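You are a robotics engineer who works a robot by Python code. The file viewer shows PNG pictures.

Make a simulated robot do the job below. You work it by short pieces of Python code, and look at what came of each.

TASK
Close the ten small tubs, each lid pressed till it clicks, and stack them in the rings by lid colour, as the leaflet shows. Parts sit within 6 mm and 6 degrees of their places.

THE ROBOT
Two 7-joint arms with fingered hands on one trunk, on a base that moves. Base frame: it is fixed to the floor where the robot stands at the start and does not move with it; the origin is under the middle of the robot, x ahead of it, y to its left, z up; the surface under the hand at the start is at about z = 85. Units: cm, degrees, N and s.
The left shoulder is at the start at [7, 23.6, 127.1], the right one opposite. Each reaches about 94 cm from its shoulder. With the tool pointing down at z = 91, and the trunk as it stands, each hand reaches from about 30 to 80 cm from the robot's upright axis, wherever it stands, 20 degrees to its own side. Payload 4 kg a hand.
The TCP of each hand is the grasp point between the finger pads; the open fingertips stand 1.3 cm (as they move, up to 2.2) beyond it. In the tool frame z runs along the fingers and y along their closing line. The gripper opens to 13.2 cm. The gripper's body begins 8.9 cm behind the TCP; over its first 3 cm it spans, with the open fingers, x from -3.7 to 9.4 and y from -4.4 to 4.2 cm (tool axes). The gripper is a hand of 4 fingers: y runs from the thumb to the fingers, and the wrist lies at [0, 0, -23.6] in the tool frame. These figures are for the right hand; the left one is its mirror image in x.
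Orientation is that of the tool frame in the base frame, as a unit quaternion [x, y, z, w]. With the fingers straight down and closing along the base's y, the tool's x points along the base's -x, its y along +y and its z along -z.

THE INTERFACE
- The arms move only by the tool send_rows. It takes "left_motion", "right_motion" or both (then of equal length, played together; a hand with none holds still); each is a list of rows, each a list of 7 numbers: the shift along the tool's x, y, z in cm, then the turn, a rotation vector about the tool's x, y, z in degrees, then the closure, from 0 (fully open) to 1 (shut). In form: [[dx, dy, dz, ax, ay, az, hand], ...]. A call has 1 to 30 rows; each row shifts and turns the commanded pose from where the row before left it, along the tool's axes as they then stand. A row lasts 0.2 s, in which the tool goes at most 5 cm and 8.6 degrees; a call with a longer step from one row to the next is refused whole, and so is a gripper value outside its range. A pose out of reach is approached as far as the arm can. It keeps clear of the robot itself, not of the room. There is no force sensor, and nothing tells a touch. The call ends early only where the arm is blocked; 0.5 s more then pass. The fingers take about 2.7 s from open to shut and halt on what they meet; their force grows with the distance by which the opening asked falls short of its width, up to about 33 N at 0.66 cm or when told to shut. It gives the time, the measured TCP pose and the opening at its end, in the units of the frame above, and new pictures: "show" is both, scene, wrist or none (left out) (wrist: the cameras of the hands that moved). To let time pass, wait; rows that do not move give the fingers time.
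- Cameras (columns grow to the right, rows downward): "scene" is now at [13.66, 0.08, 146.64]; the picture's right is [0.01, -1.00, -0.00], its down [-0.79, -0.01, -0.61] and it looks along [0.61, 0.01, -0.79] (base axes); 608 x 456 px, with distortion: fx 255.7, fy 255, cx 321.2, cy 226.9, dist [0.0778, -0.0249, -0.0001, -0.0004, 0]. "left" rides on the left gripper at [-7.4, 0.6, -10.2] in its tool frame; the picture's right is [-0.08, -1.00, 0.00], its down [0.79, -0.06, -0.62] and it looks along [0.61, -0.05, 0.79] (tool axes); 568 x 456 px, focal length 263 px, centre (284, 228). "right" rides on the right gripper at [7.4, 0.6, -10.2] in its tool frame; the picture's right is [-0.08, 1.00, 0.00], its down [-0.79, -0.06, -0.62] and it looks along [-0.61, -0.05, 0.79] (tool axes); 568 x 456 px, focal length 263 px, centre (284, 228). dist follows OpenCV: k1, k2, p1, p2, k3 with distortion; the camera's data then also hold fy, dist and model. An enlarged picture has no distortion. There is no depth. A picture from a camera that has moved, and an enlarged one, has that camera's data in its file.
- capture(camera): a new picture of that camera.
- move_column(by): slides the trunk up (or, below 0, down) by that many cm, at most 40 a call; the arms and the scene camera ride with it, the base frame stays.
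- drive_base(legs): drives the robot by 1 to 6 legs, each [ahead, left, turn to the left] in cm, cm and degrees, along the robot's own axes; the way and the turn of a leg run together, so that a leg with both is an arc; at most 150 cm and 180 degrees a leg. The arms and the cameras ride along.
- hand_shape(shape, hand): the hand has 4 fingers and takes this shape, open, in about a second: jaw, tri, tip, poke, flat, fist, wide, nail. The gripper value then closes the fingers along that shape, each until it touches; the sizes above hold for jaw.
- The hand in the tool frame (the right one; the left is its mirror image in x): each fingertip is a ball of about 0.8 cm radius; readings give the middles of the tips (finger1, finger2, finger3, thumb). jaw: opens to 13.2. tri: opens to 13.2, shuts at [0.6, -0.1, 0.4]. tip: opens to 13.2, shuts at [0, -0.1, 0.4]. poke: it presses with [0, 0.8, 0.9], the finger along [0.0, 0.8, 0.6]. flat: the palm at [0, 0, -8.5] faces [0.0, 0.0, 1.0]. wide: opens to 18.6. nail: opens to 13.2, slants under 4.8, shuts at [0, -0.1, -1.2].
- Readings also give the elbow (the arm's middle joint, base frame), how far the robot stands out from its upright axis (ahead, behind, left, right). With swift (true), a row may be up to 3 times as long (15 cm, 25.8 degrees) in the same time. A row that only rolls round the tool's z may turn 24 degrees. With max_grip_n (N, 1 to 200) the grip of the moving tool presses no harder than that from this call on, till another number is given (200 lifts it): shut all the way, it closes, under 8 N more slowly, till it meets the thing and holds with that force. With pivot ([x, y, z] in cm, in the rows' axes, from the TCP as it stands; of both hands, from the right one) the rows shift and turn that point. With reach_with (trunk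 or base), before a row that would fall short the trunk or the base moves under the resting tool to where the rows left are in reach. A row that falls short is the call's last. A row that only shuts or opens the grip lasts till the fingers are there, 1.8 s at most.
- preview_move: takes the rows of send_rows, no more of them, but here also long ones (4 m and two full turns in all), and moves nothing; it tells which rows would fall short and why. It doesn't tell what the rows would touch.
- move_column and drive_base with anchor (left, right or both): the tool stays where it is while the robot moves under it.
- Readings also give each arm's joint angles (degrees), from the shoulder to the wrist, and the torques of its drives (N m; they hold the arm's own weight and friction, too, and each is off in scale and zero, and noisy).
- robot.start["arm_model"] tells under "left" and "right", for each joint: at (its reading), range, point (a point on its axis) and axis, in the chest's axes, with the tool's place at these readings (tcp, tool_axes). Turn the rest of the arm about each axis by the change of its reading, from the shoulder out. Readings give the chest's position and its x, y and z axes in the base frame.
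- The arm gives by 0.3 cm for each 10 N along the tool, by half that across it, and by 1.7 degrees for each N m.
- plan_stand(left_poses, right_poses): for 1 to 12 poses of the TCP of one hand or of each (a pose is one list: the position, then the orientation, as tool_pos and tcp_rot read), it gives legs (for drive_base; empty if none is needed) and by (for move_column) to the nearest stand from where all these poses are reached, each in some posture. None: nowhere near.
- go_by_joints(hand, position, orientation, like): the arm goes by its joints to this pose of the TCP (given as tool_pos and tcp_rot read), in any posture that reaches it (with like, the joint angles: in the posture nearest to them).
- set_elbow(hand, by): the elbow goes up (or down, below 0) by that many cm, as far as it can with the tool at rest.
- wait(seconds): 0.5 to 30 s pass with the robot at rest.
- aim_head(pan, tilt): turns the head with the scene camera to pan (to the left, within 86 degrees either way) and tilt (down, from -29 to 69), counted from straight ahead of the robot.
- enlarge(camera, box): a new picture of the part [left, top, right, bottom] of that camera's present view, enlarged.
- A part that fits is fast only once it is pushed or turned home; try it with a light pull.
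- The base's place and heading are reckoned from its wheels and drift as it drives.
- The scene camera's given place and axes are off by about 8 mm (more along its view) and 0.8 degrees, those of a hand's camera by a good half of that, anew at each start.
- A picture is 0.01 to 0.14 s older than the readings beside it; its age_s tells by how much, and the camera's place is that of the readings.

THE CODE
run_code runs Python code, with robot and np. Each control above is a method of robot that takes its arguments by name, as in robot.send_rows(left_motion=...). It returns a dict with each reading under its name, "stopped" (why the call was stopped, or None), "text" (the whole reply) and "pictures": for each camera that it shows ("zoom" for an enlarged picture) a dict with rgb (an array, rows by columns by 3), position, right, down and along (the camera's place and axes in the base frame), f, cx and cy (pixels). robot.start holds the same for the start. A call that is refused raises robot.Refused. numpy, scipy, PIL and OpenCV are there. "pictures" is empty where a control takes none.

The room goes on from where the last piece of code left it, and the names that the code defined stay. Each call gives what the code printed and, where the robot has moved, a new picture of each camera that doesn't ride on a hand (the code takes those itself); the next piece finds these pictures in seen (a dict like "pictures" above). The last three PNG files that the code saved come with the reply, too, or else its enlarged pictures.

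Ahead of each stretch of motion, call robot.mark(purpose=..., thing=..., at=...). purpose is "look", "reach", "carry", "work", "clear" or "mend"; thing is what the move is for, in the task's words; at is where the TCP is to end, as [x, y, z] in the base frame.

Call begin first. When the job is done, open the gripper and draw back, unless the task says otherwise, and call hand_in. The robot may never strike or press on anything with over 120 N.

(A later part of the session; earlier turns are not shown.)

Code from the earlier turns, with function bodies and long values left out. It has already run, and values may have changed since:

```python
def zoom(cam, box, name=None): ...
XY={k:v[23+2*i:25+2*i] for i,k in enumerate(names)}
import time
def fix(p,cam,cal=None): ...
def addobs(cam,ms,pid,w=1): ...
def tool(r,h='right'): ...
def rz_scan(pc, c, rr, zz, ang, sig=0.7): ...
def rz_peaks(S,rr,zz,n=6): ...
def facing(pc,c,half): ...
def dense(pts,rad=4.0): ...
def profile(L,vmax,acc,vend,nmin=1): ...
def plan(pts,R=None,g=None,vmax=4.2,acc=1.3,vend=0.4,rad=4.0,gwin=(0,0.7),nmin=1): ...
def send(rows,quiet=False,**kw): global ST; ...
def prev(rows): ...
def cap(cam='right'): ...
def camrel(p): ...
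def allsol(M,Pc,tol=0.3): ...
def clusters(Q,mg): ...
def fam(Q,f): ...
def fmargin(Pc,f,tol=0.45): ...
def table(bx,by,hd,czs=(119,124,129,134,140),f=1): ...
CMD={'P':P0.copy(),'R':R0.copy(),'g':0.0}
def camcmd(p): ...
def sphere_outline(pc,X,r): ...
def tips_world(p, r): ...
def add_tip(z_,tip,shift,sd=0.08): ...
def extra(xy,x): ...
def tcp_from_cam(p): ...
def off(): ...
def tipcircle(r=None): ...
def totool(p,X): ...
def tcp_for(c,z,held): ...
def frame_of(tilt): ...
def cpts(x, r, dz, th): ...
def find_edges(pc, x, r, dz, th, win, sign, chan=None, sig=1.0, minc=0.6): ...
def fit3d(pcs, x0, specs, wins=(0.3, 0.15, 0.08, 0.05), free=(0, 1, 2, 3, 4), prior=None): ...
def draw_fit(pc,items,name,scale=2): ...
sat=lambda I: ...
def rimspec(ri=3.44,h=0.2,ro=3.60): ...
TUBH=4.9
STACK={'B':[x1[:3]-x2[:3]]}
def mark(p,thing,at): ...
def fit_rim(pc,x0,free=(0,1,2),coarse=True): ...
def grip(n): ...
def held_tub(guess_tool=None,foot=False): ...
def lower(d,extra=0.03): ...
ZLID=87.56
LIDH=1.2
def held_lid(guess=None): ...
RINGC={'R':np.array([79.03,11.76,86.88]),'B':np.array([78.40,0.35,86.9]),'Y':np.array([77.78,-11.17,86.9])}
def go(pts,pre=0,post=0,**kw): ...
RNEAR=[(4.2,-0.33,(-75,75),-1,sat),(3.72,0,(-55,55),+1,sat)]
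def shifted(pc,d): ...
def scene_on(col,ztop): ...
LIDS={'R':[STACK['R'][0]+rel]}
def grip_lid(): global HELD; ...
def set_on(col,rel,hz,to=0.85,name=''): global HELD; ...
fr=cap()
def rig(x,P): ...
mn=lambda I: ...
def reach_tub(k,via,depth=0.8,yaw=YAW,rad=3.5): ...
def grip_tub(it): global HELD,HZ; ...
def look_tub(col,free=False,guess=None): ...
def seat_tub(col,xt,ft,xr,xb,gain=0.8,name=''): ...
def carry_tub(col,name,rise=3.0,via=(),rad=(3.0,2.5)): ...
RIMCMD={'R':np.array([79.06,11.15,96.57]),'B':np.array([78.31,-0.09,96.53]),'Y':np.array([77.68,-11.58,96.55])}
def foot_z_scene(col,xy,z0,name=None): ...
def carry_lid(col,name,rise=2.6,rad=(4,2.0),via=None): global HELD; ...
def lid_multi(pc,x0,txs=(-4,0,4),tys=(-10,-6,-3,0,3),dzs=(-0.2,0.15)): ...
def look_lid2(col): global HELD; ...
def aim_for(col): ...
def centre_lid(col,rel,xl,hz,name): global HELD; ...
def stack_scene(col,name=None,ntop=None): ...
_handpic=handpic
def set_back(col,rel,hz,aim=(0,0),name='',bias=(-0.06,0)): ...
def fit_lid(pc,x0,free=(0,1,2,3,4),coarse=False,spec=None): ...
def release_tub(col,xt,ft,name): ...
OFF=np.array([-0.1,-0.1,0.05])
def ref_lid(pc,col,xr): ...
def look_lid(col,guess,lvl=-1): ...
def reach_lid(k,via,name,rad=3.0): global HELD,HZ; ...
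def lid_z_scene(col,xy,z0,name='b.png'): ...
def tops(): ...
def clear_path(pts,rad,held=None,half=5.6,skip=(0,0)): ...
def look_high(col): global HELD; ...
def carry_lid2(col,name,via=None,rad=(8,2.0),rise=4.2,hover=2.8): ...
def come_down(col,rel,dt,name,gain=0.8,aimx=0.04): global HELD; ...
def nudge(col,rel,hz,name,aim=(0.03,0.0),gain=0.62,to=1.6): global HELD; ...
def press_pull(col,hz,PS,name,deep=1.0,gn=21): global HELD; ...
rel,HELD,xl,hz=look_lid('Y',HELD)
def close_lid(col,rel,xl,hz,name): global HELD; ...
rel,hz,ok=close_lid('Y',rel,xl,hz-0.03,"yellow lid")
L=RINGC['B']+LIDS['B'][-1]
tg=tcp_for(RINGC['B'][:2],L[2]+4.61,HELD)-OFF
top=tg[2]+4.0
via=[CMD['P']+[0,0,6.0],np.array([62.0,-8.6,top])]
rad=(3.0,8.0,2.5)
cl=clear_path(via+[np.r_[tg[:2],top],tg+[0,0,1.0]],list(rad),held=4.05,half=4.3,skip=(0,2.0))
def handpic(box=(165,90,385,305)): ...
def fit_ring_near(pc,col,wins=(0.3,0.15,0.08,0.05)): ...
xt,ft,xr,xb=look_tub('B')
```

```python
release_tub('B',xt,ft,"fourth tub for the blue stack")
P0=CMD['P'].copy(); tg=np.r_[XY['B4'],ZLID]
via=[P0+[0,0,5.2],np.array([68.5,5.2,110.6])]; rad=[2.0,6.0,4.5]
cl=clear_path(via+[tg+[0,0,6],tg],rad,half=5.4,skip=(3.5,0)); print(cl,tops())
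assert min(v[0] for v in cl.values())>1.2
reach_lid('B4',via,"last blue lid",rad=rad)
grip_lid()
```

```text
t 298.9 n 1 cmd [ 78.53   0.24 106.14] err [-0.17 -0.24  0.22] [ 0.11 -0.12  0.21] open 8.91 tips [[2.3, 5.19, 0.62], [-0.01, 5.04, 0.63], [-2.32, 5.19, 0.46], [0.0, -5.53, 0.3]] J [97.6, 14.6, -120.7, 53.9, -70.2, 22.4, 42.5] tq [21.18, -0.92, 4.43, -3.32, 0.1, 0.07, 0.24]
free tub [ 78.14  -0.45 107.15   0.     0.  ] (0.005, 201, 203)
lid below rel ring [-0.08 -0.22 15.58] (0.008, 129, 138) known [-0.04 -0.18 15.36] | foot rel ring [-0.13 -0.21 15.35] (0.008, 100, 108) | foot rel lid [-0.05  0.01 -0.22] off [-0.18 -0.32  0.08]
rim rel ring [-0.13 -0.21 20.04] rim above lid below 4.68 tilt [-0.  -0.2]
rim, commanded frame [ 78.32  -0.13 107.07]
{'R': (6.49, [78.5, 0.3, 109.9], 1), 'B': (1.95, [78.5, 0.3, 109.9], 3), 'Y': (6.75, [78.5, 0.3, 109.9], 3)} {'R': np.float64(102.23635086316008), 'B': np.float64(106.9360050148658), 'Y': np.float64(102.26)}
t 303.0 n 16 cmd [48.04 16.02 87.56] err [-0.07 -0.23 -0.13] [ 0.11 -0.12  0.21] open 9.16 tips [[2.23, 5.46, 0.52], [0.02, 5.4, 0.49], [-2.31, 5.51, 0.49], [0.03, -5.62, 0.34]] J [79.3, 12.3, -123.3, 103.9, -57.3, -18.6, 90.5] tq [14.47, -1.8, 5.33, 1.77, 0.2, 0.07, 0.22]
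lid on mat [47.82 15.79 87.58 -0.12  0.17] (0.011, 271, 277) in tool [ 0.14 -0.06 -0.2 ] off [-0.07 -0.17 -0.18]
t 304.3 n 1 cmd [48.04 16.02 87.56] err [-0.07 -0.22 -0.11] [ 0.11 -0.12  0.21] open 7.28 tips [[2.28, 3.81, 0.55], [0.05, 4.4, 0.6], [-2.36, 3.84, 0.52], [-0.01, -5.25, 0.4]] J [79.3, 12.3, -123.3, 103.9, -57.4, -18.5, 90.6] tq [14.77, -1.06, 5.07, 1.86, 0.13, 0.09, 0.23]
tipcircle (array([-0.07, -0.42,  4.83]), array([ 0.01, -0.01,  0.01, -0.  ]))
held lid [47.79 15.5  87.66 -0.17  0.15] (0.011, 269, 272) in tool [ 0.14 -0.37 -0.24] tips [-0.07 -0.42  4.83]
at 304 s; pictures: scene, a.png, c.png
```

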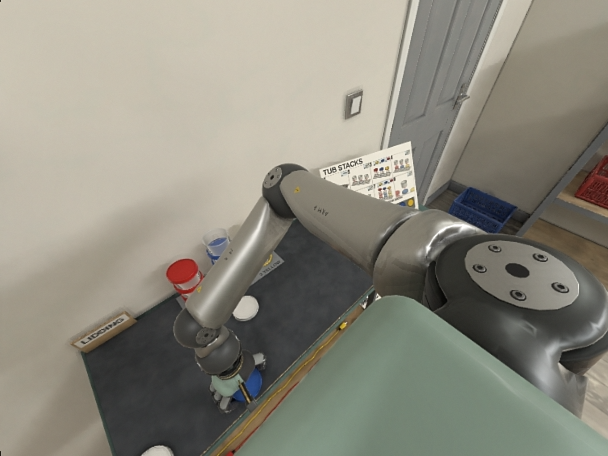

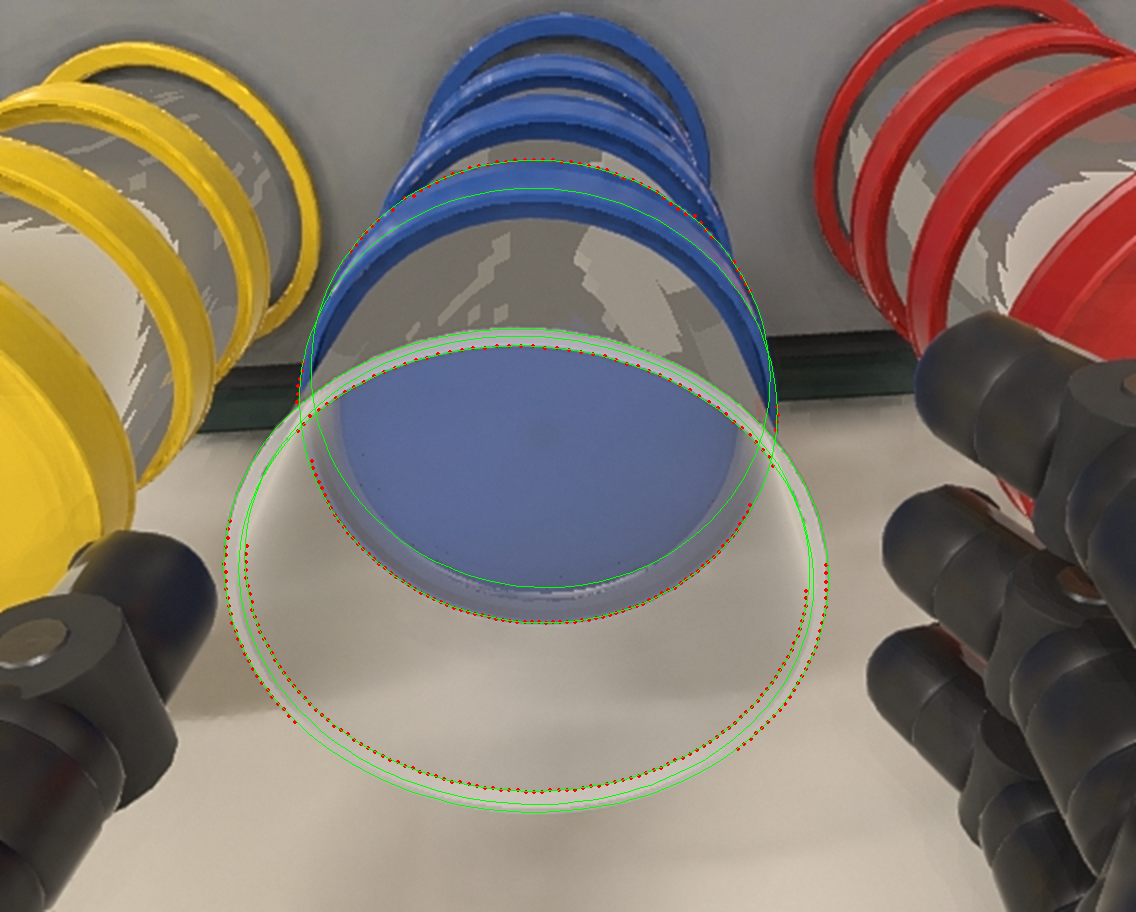

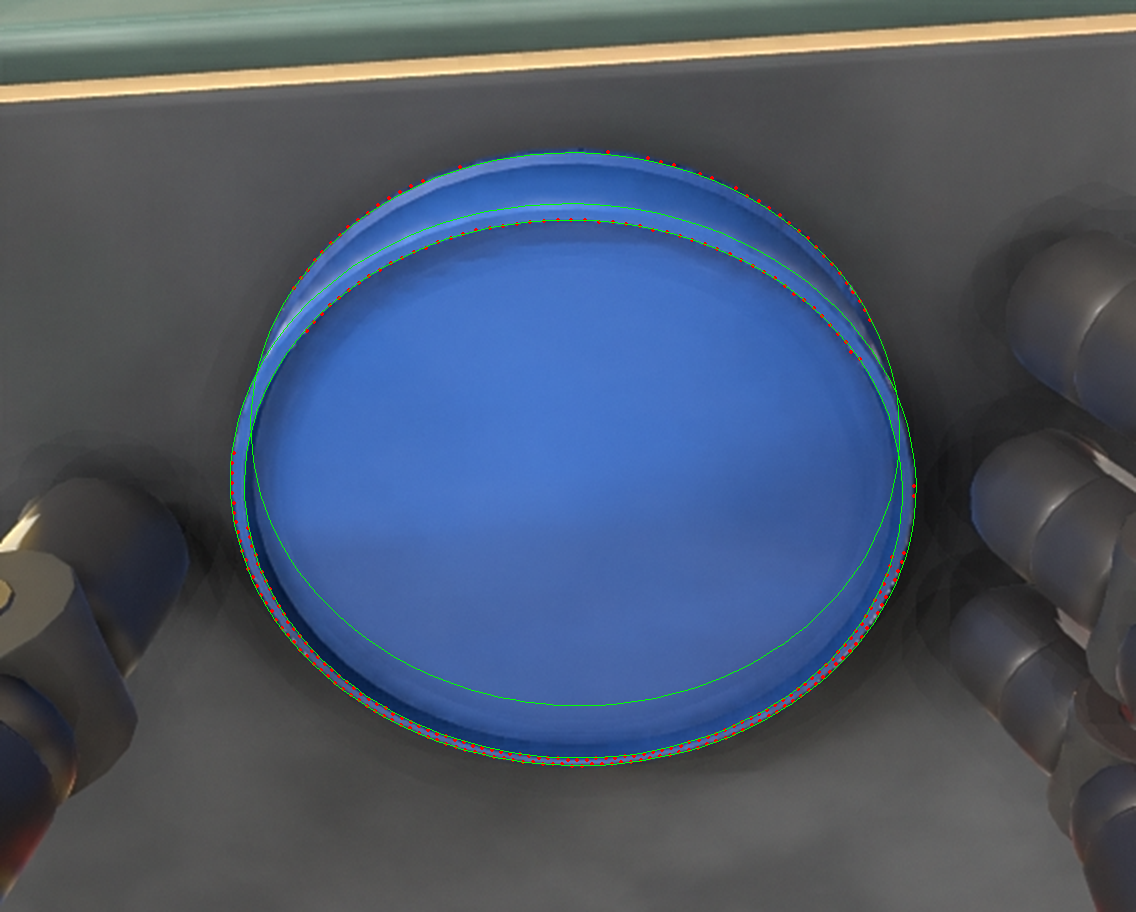

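```python
top=RIMCMD['B'][2]+LIDH+4.2+HELD[2]
rel,dl,dt,xl=carry_lid2('B',"last blue lid",via=[CMD['P']+[0,0,6.0],np.array([64.0,7.5,top])],rad=(3.0,8.0,1.3))
```

```text
{'R': (7.68, [78.4, 0.2, 110.9], 1), 'B': (2.69, [78.4, 0.2, 110.9], 11), 'Y': (7.96, [78.4, 0.2, 110.9], 3)}
t 309.0 n 17 cmd [ 78.43   0.24 110.88] err [-0.02 -0.2  -0.05] [ 0.11 -0.12  0.21] open 6.87 tips [[2.29, 3.76, 0.61], [-0.03, 4.29, 0.55], [-2.36, 3.63, 0.43], [0.04, -4.9, 0.37]] J [103.3, 14.6, -123.3, 56.4, -71.3, 26.9, 43.7] tq [21.05, -0.55, 4.75, -3.59, 0.02, -0.04, 0.27]
lid rel recorded rim [0.23 0.03 3.99] tilt [-0.7 -0.2] (0.009, 191, 191) in tool [ 0.1  -0.37 -0.16] | lid below [0.07 0.01] (0.009, 32, 35) | rim now (inner) [ 0.08 -0.01] (0.007, 34, 34) (outer) [ 0.08 -0.02] (0.006, 36, 36) off [-0.05 -0.26 -0.11]
at 309 s; pictures: scene, a.png
```

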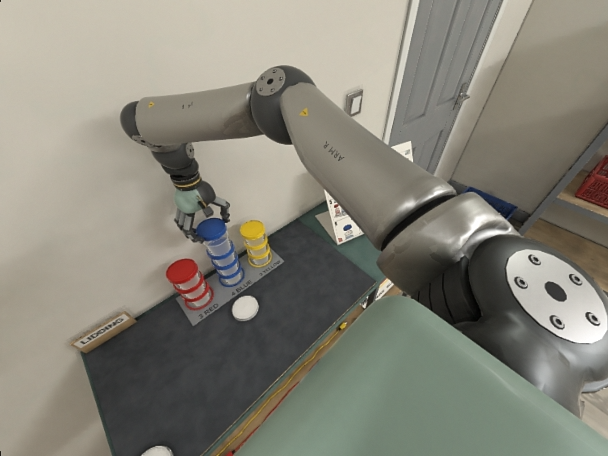

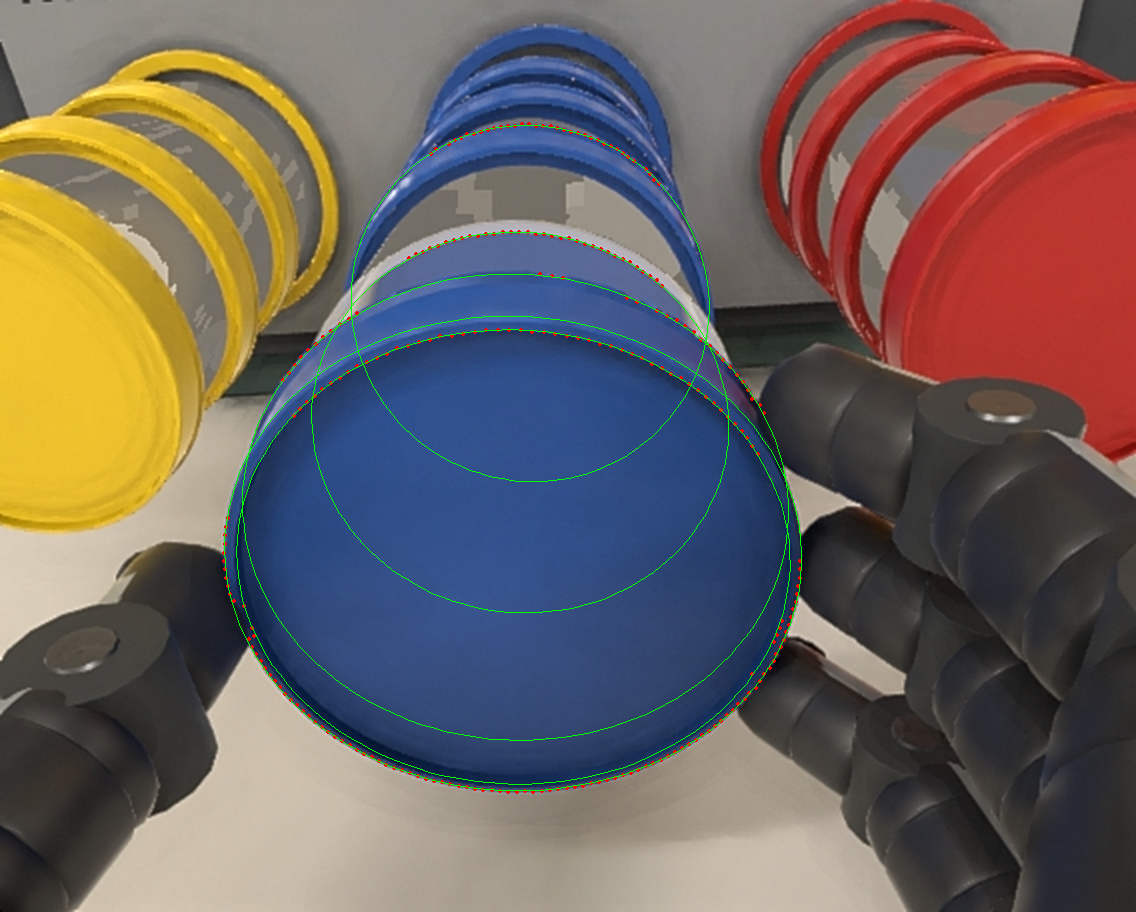

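```python
d=np.array([-0.11,-0.10,-(rel[2]-1.75)]); mark("carry","last blue lid",CMD['P']+d)
send(plan([CMD['P']+d],vmax=0.9,vend=0.2))
rel,HELD,xl,hz=look_lid('B',HELD)
```

```text
t 309.8 n 3 cmd [ 78.32   0.14 108.64] err [ 0.14 -0.29 -0.22] [ 0.11 -0.12  0.21] open 6.87 tips [[2.29, 3.76, 0.61], [-0.03, 4.29, 0.55], [-2.36, 3.63, 0.43], [0.04, -4.9, 0.37]] J [101.0, 14.6, -123.3, 55.8, -69.7, 25.5, 43.9] tq [21.21, -0.32, 4.41, -4.18, 0.2, -0.06, 0.18]
hand: lid-rim [ 0.11 -0.14  1.74] tilt [-0.6  0. ] in tool [ 0.11 -0.36 -0.17] (0.01, 198, 208) (0.009, 116, 116) lid below moved [ 0.02 -0.02] (0.008, 31, 34) off [ 0.12 -0.16 -0.13]
scene: lid top above rim (all, near, far) [1.72 1.69 1.74] ((0.019, 93, 124), np.float64(0.21))
at 310 s; pictures: scene, a.png, b.png
```

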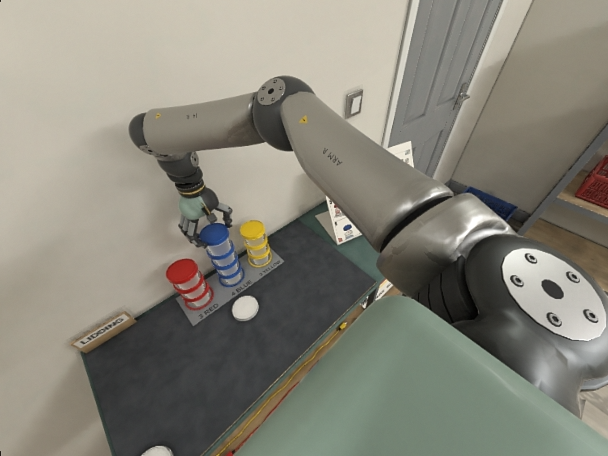

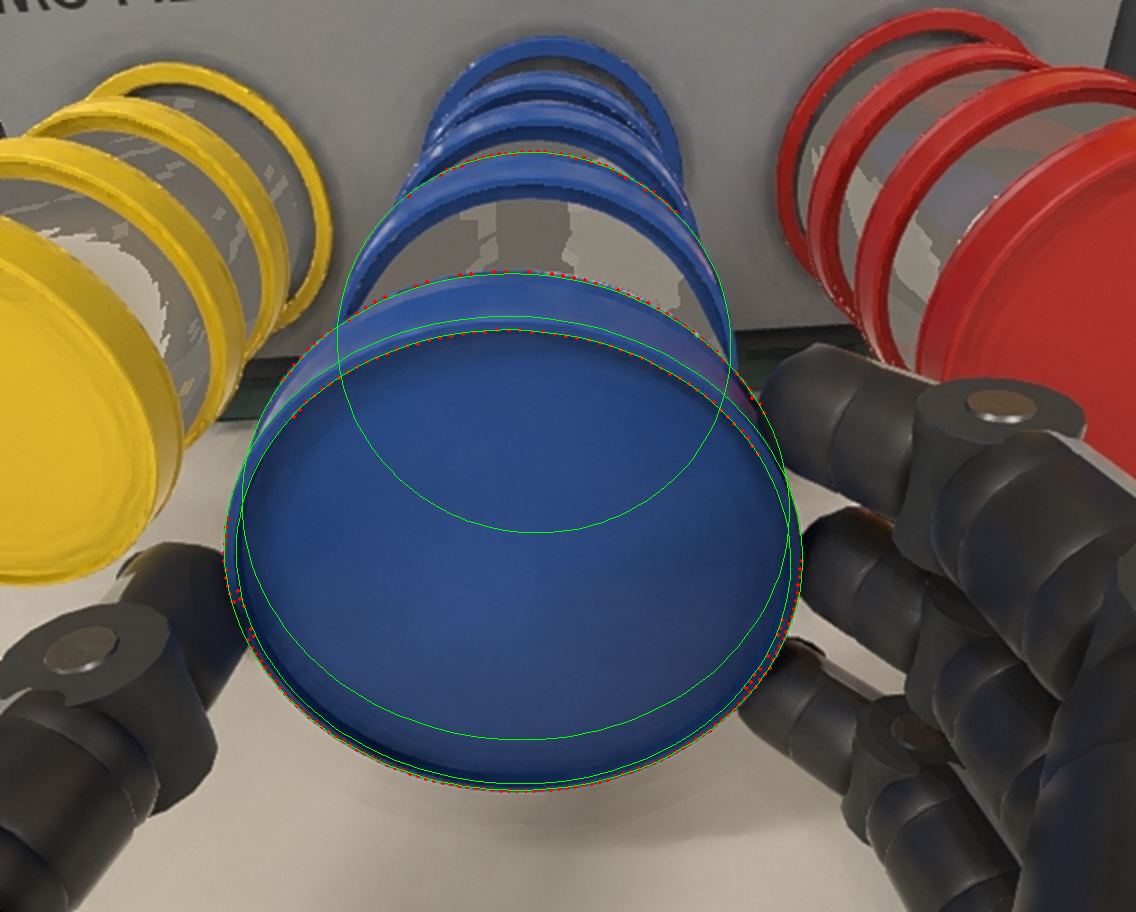

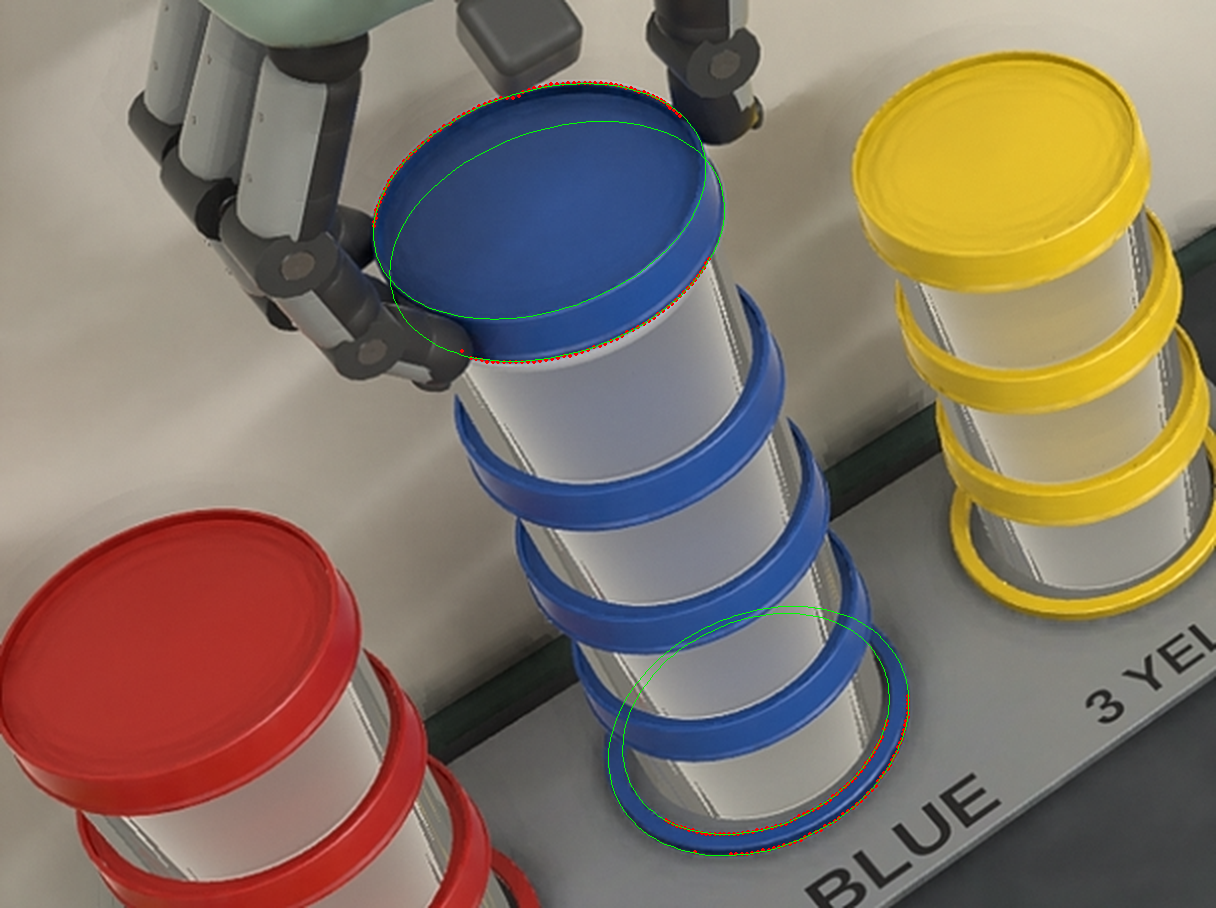

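```python
d=np.array([-0.01,0.08,-0.1]); mark("carry","last blue lid",CMD['P']+d)
send(plan([CMD['P']+d],vmax=0.3,vend=0.15,nmin=2))
rel,HELD,xl,hz=look_lid('B',HELD)
```

```text
t 310.5 n 2 cmd [ 78.31   0.22 108.54] err [-0.16 -0.22 -0.13] [ 0.11 -0.12  0.21] open 6.87 tips [[2.29, 3.76, 0.61], [-0.03, 4.29, 0.55], [-2.36, 3.63, 0.43], [0.04, -4.9, 0.37]] J [100.9, 14.8, -123.0, 56.4, -69.6, 25.0, 44.3] tq [20.57, -0.27, 4.49, -3.6, 0.08, 0.06, 0.24]
hand: lid-rim [ 0.   -0.    1.68] tilt [-0.6 -0. ] in tool [ 0.1  -0.37 -0.17] (0.01, 193, 208) (0.009, 107, 107) lid below moved [0.04 0.04] (0.01, 37, 38) off [ 0.03 -0.16 -0.09]
scene: lid top above rim (all, near, far) [1.52 1.51 1.53] ((0.015, 93, 119), np.float64(0.17))
at 311 s; pictures: scene, a.png, b.png
```

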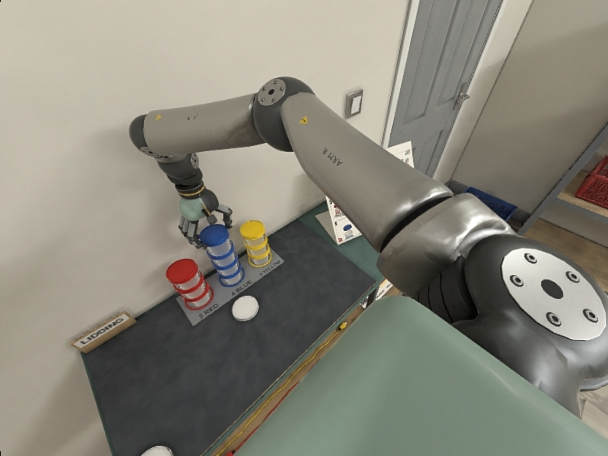

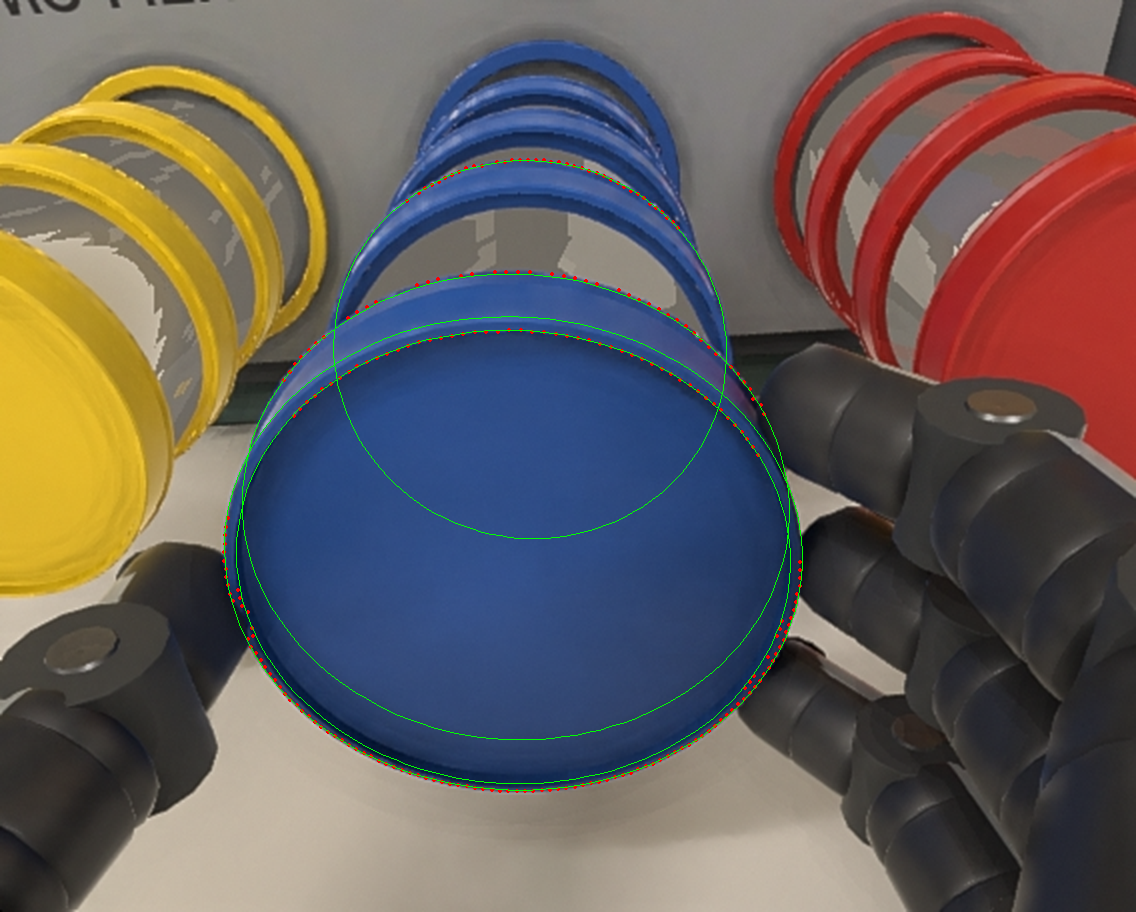

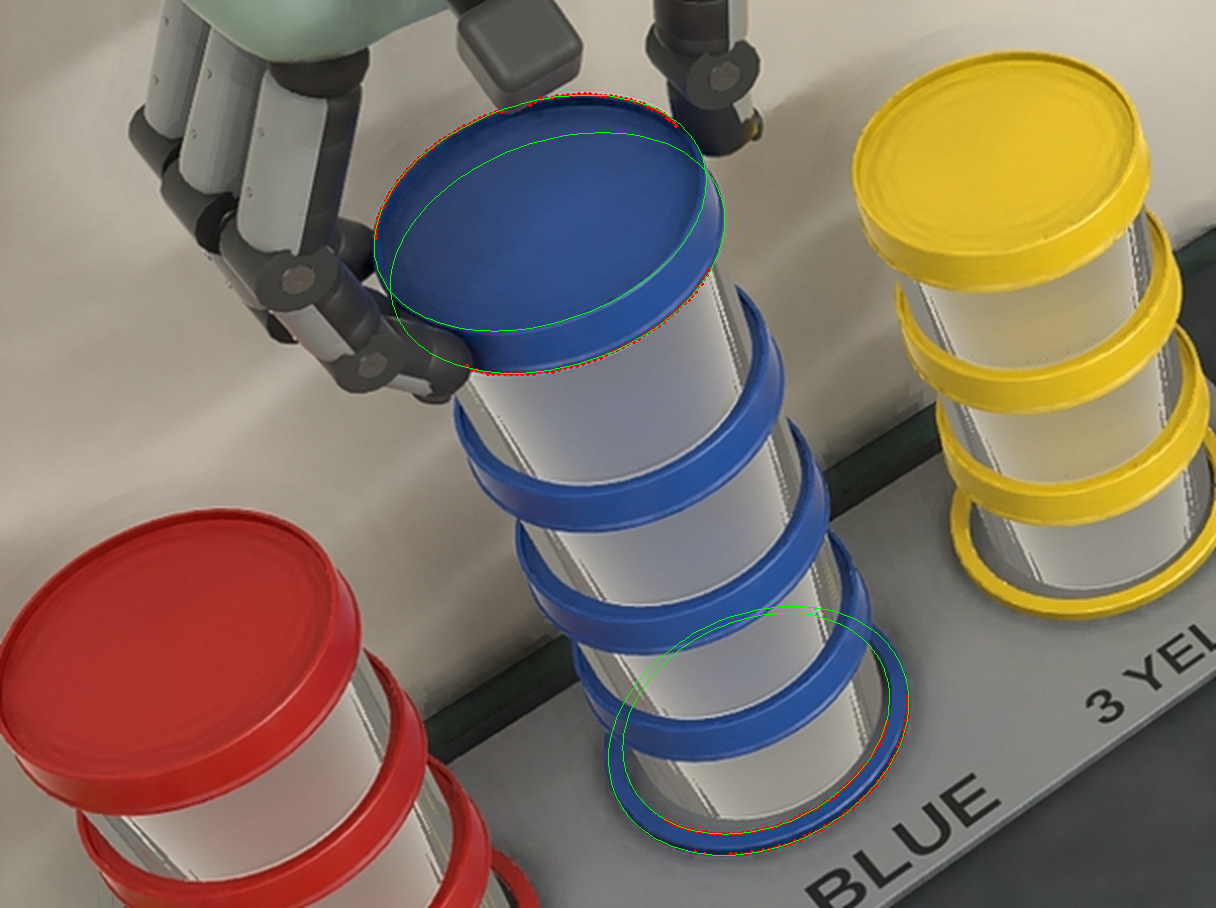

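```python
tg=CMD['P']+[0.02,0,-(1.58-0.42)]; mark("work","last blue lid onto the tub",tg)
send(plan([tg],vmax=0.4,vend=0.2))
rel,HELD,xl,hz=look_lid('B',HELD)
assert hz<0.7 and np.abs(xl[3:]).max()<1.3 and np.linalg.norm(rel[:2])<0.25 and -0.28<HELD[2]<0.2,'not on'
rel,hz,ok=press_pull('B',hz,CMD['P']+[0,0,0.1],"last blue lid",gn=21); print(ok)
```

```text
t 311.4 n 3 cmd [ 78.33   0.22 107.38] err [-0.13 -0.03  0.3 ] [ 0.23 -0.01  0.21] open 6.86 tips [[2.34, 3.71, 0.44], [-0.03, 4.29, 0.55], [-2.36, 3.63, 0.43], [0.04, -4.9, 0.37]] J [100.0, 14.6, -123.1, 55.6, -69.1, 25.0, 44.1] tq [17.32, -1.25, 3.32, -3.14, 0.13, -0.2, 0.2]
hand: lid-rim [-0.03  0.16  0.9 ] tilt [1.8 6.1] in tool [ 0.05 -0.39 -0.3 ] (0.006, 179, 187) (0.011, 117, 117) lid below moved [-0.01 -0.07] (0.019, 11, 11) off [-0.04 -0.    0.16]
scene: lid top above rim (all, near, far) [0.73 0.64 0.73] ((0.034, 27, 55), np.float64(-0.07))
Traceback (most recent call last):
  File "code117", line 4, in <module>
    assert hz<0.7 and np.abs(xl[3:]).max()<1.3 and np.linalg.norm(rel[:2])<0.25 and -0.28<HELD[2]<0.2,'not on'
           ^^^^^^^^^^^^^^^^^^^^^^^^^^^^^^^^^^^^^^^^^^^^^^^^^^^^^^^^^^^^^^^^^^^^^^^^^^^^^^^^^^^^^^^^^^
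AssertionError: not on
at 311 s; pictures: scene, a.png, b.png
```

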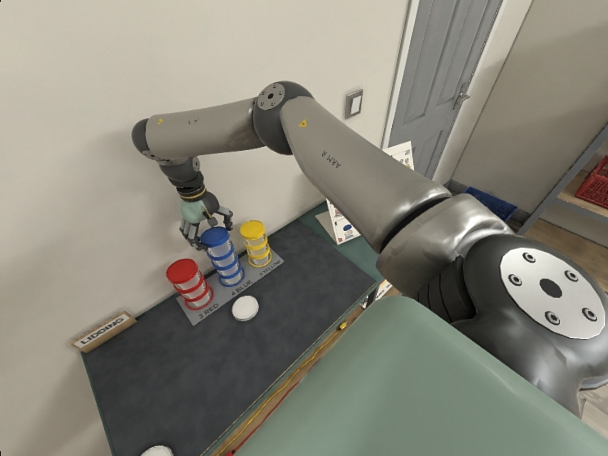

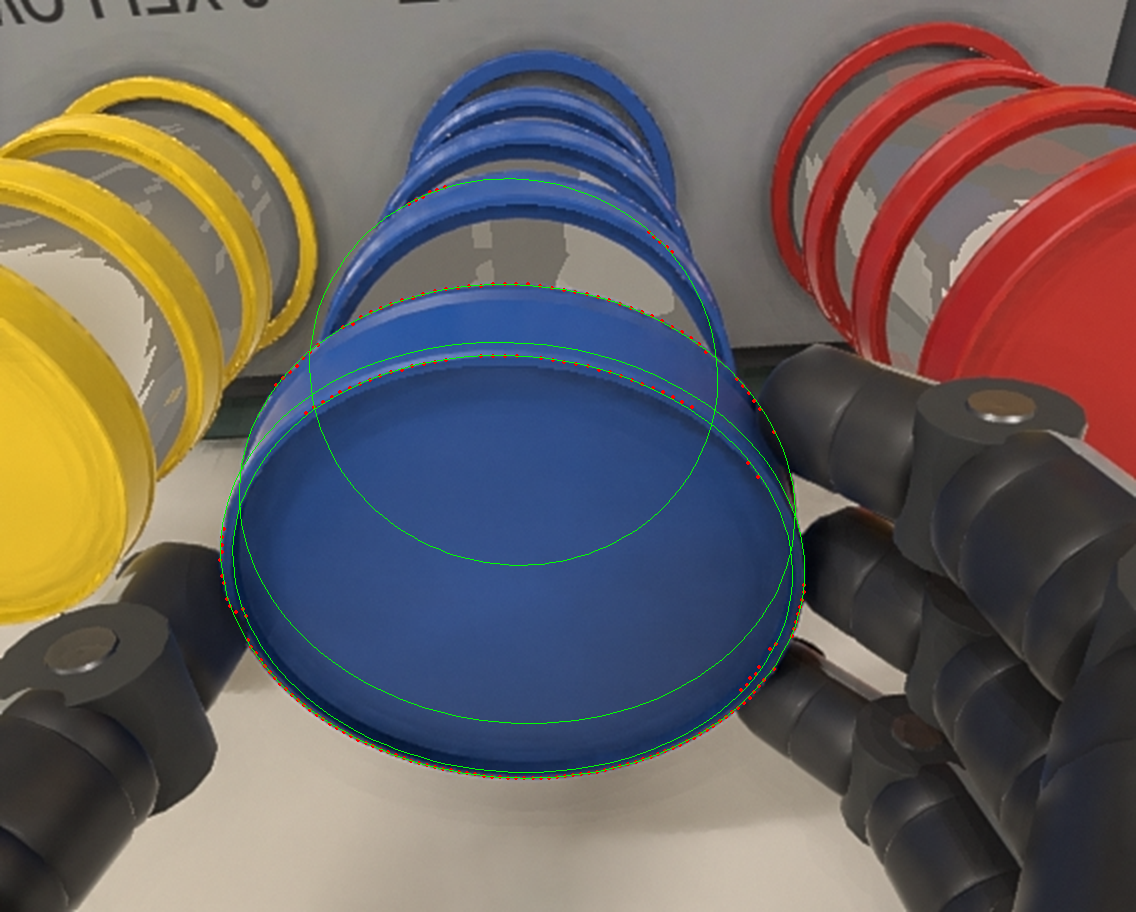

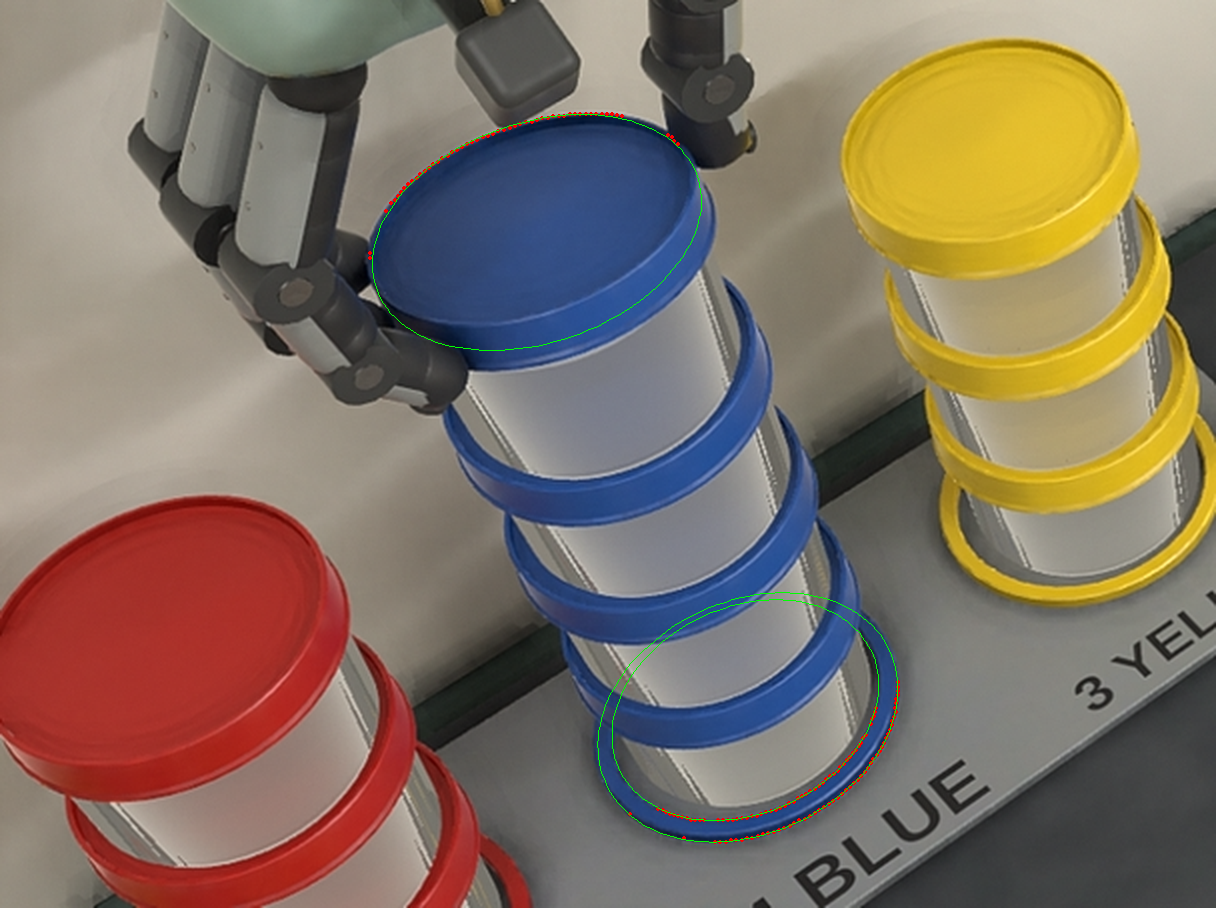

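```python
def look_stack(col):
    pc=fix(zoom('right',[200,40,350,160]),'right'); xr,Er,q2=fit_ring_near(pc,col); items=[]
    for i,L in enumerate(LIDS[col]):
        x,E,q=fit3d(pc,np.r_[xr[:3]+L,0,0],[(3.86,-LIDH,(-36,36),-1,sat)],free=(0,1),wins=(0.35,0.18,0.1)); print(' lid',i,(x[:2]-xr[:2]-L[:2]).round(2),q); items.append((x,E))
    xf,Ef,qf=fit3d(pc,np.r_[xr[:3]+STACK[col][-1]+[0.2,0,0],0,0],[(3.38,-TUBH,(-42,42),+1,sat)],free=(0,1),wins=(0.3,0.15,0.08)); print(' foot (raw, bias about +0.15)',(xf[:2]-xr[:2]-STACK[col][-1][:2]).round(2),qf)
    items.append((xf,Ef)); draw_fit(pc,items,'b.png')
def look_lid3(col,tys=(0,3,6,9),txs=(-2,2)):
    global HELD
    pc=handpic((160,60,400,310)); P,R=tcp_from_cam(fr)
    x,E,q=lid_multi(pc,P+R@HELD,txs=txs,tys=tys); xr,Er,q2=fit_ring_near(pc,col); HELD=totool(fr,x[:3]); rel=x[:3]-xr[:3]-STACK[col][-1]
    print('lid-rim',rel.round(2),'tilt',x[3:].round(1),q,'in tool',HELD.round(2),'skirt centre',(cpts(x,0,-1.2,np.zeros(1))[0]-xr[:3]-STACK[col][-1]).round(2))
    draw_fit(pc,[(x,E)],'a.png'); look_stack(col); return rel,x
rel,x=look_lid3('B')
```

```text
lid-rim [-0.02  0.16  0.91] tilt [1.8 6.2] (0.005, 185, 203) in tool [ 0.05 -0.39 -0.3 ] skirt centre [-0.15  0.2  -0.29]
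 lid 0 [0.05 0.02] (0.004, 36, 36)
 lid 1 [-0. -0.] (0.004, 34, 35)
 lid 2 [-0.11  0.15] (0.007, 36, 36)
 foot (raw, bias about +0.15) [-0.05  0.16] (0.003, 42, 42)
at 311 s; pictures: a.png, b.png
```

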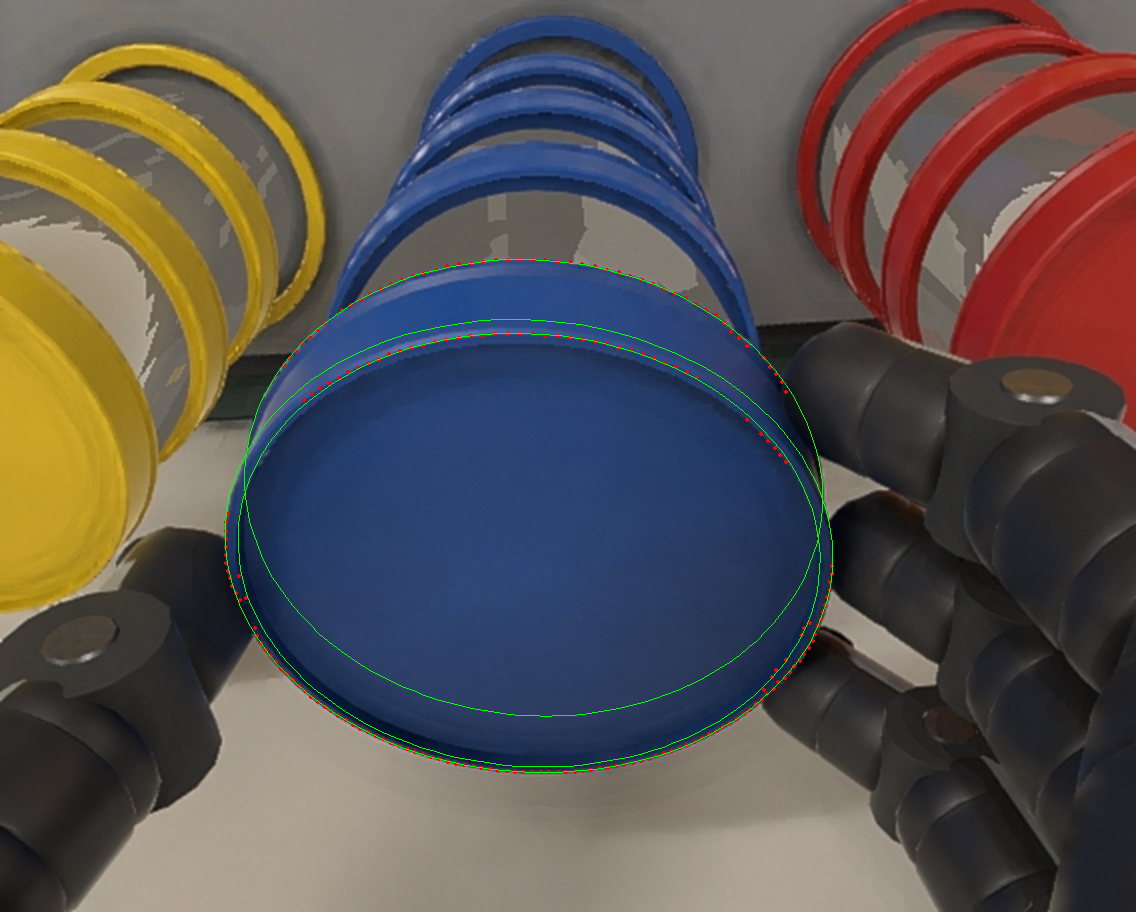

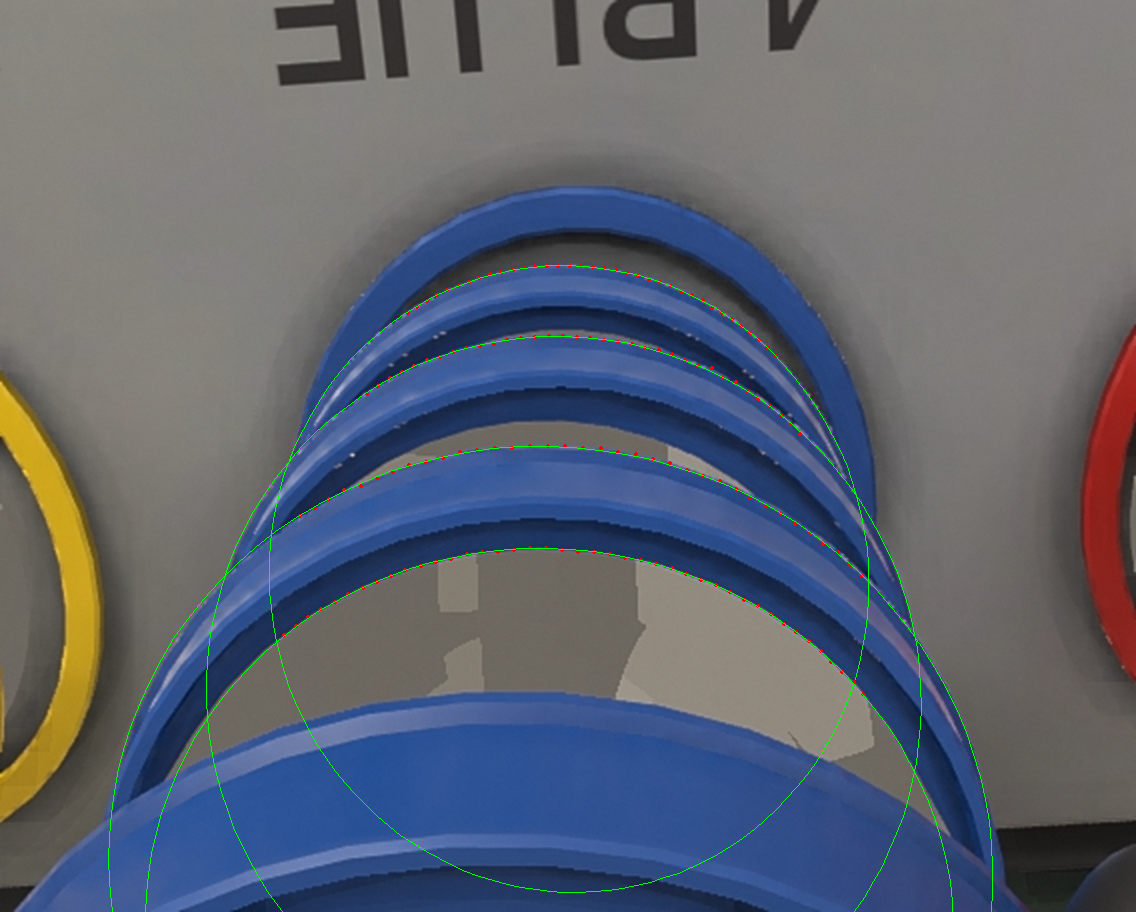

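```python
P0=CMD['P'].copy(); tg=P0+[0.04,-0.02,0.5]
mark("mend","last blue lid caught on the rim",tg)
send(plan([tg],vmax=0.2,vend=0.12))
rel,x=look_lid3('B')
```

```text
t 312.2 n 3 cmd [ 78.37   0.2  107.88] err [-0.19  0.03 -0.01] [ 0.11 -0.    0.21] open 6.86 tips [[2.34, 3.71, 0.44], [-0.03, 4.29, 0.55], [-2.36, 3.63, 0.43], [0.04, -4.9, 0.37]] J [100.4, 14.8, -122.8, 56.4, -69.4, 24.7, 44.4] tq [21.07, -1.24, 4.37, -3.38, -0.03, -0.08, 0.26]
lid-rim [-0.08  0.15  1.19] tilt [1.8 5.4] (0.006, 184, 203) in tool [ 0.06 -0.41 -0.28] skirt centre [-0.2   0.19  0.  ]
 lid 0 [ 0.06 -0.  ] (0.007, 36, 36)
 lid 1 [ 0.03 -0.04] (0.007, 36, 36)
 lid 2 [-0.06  0.1 ] (0.006, 36, 36)
 foot (raw, bias about +0.15) [0.01 0.1 ] (0.006, 42, 42)
at 312 s; pictures: scene, a.png, b.png
```

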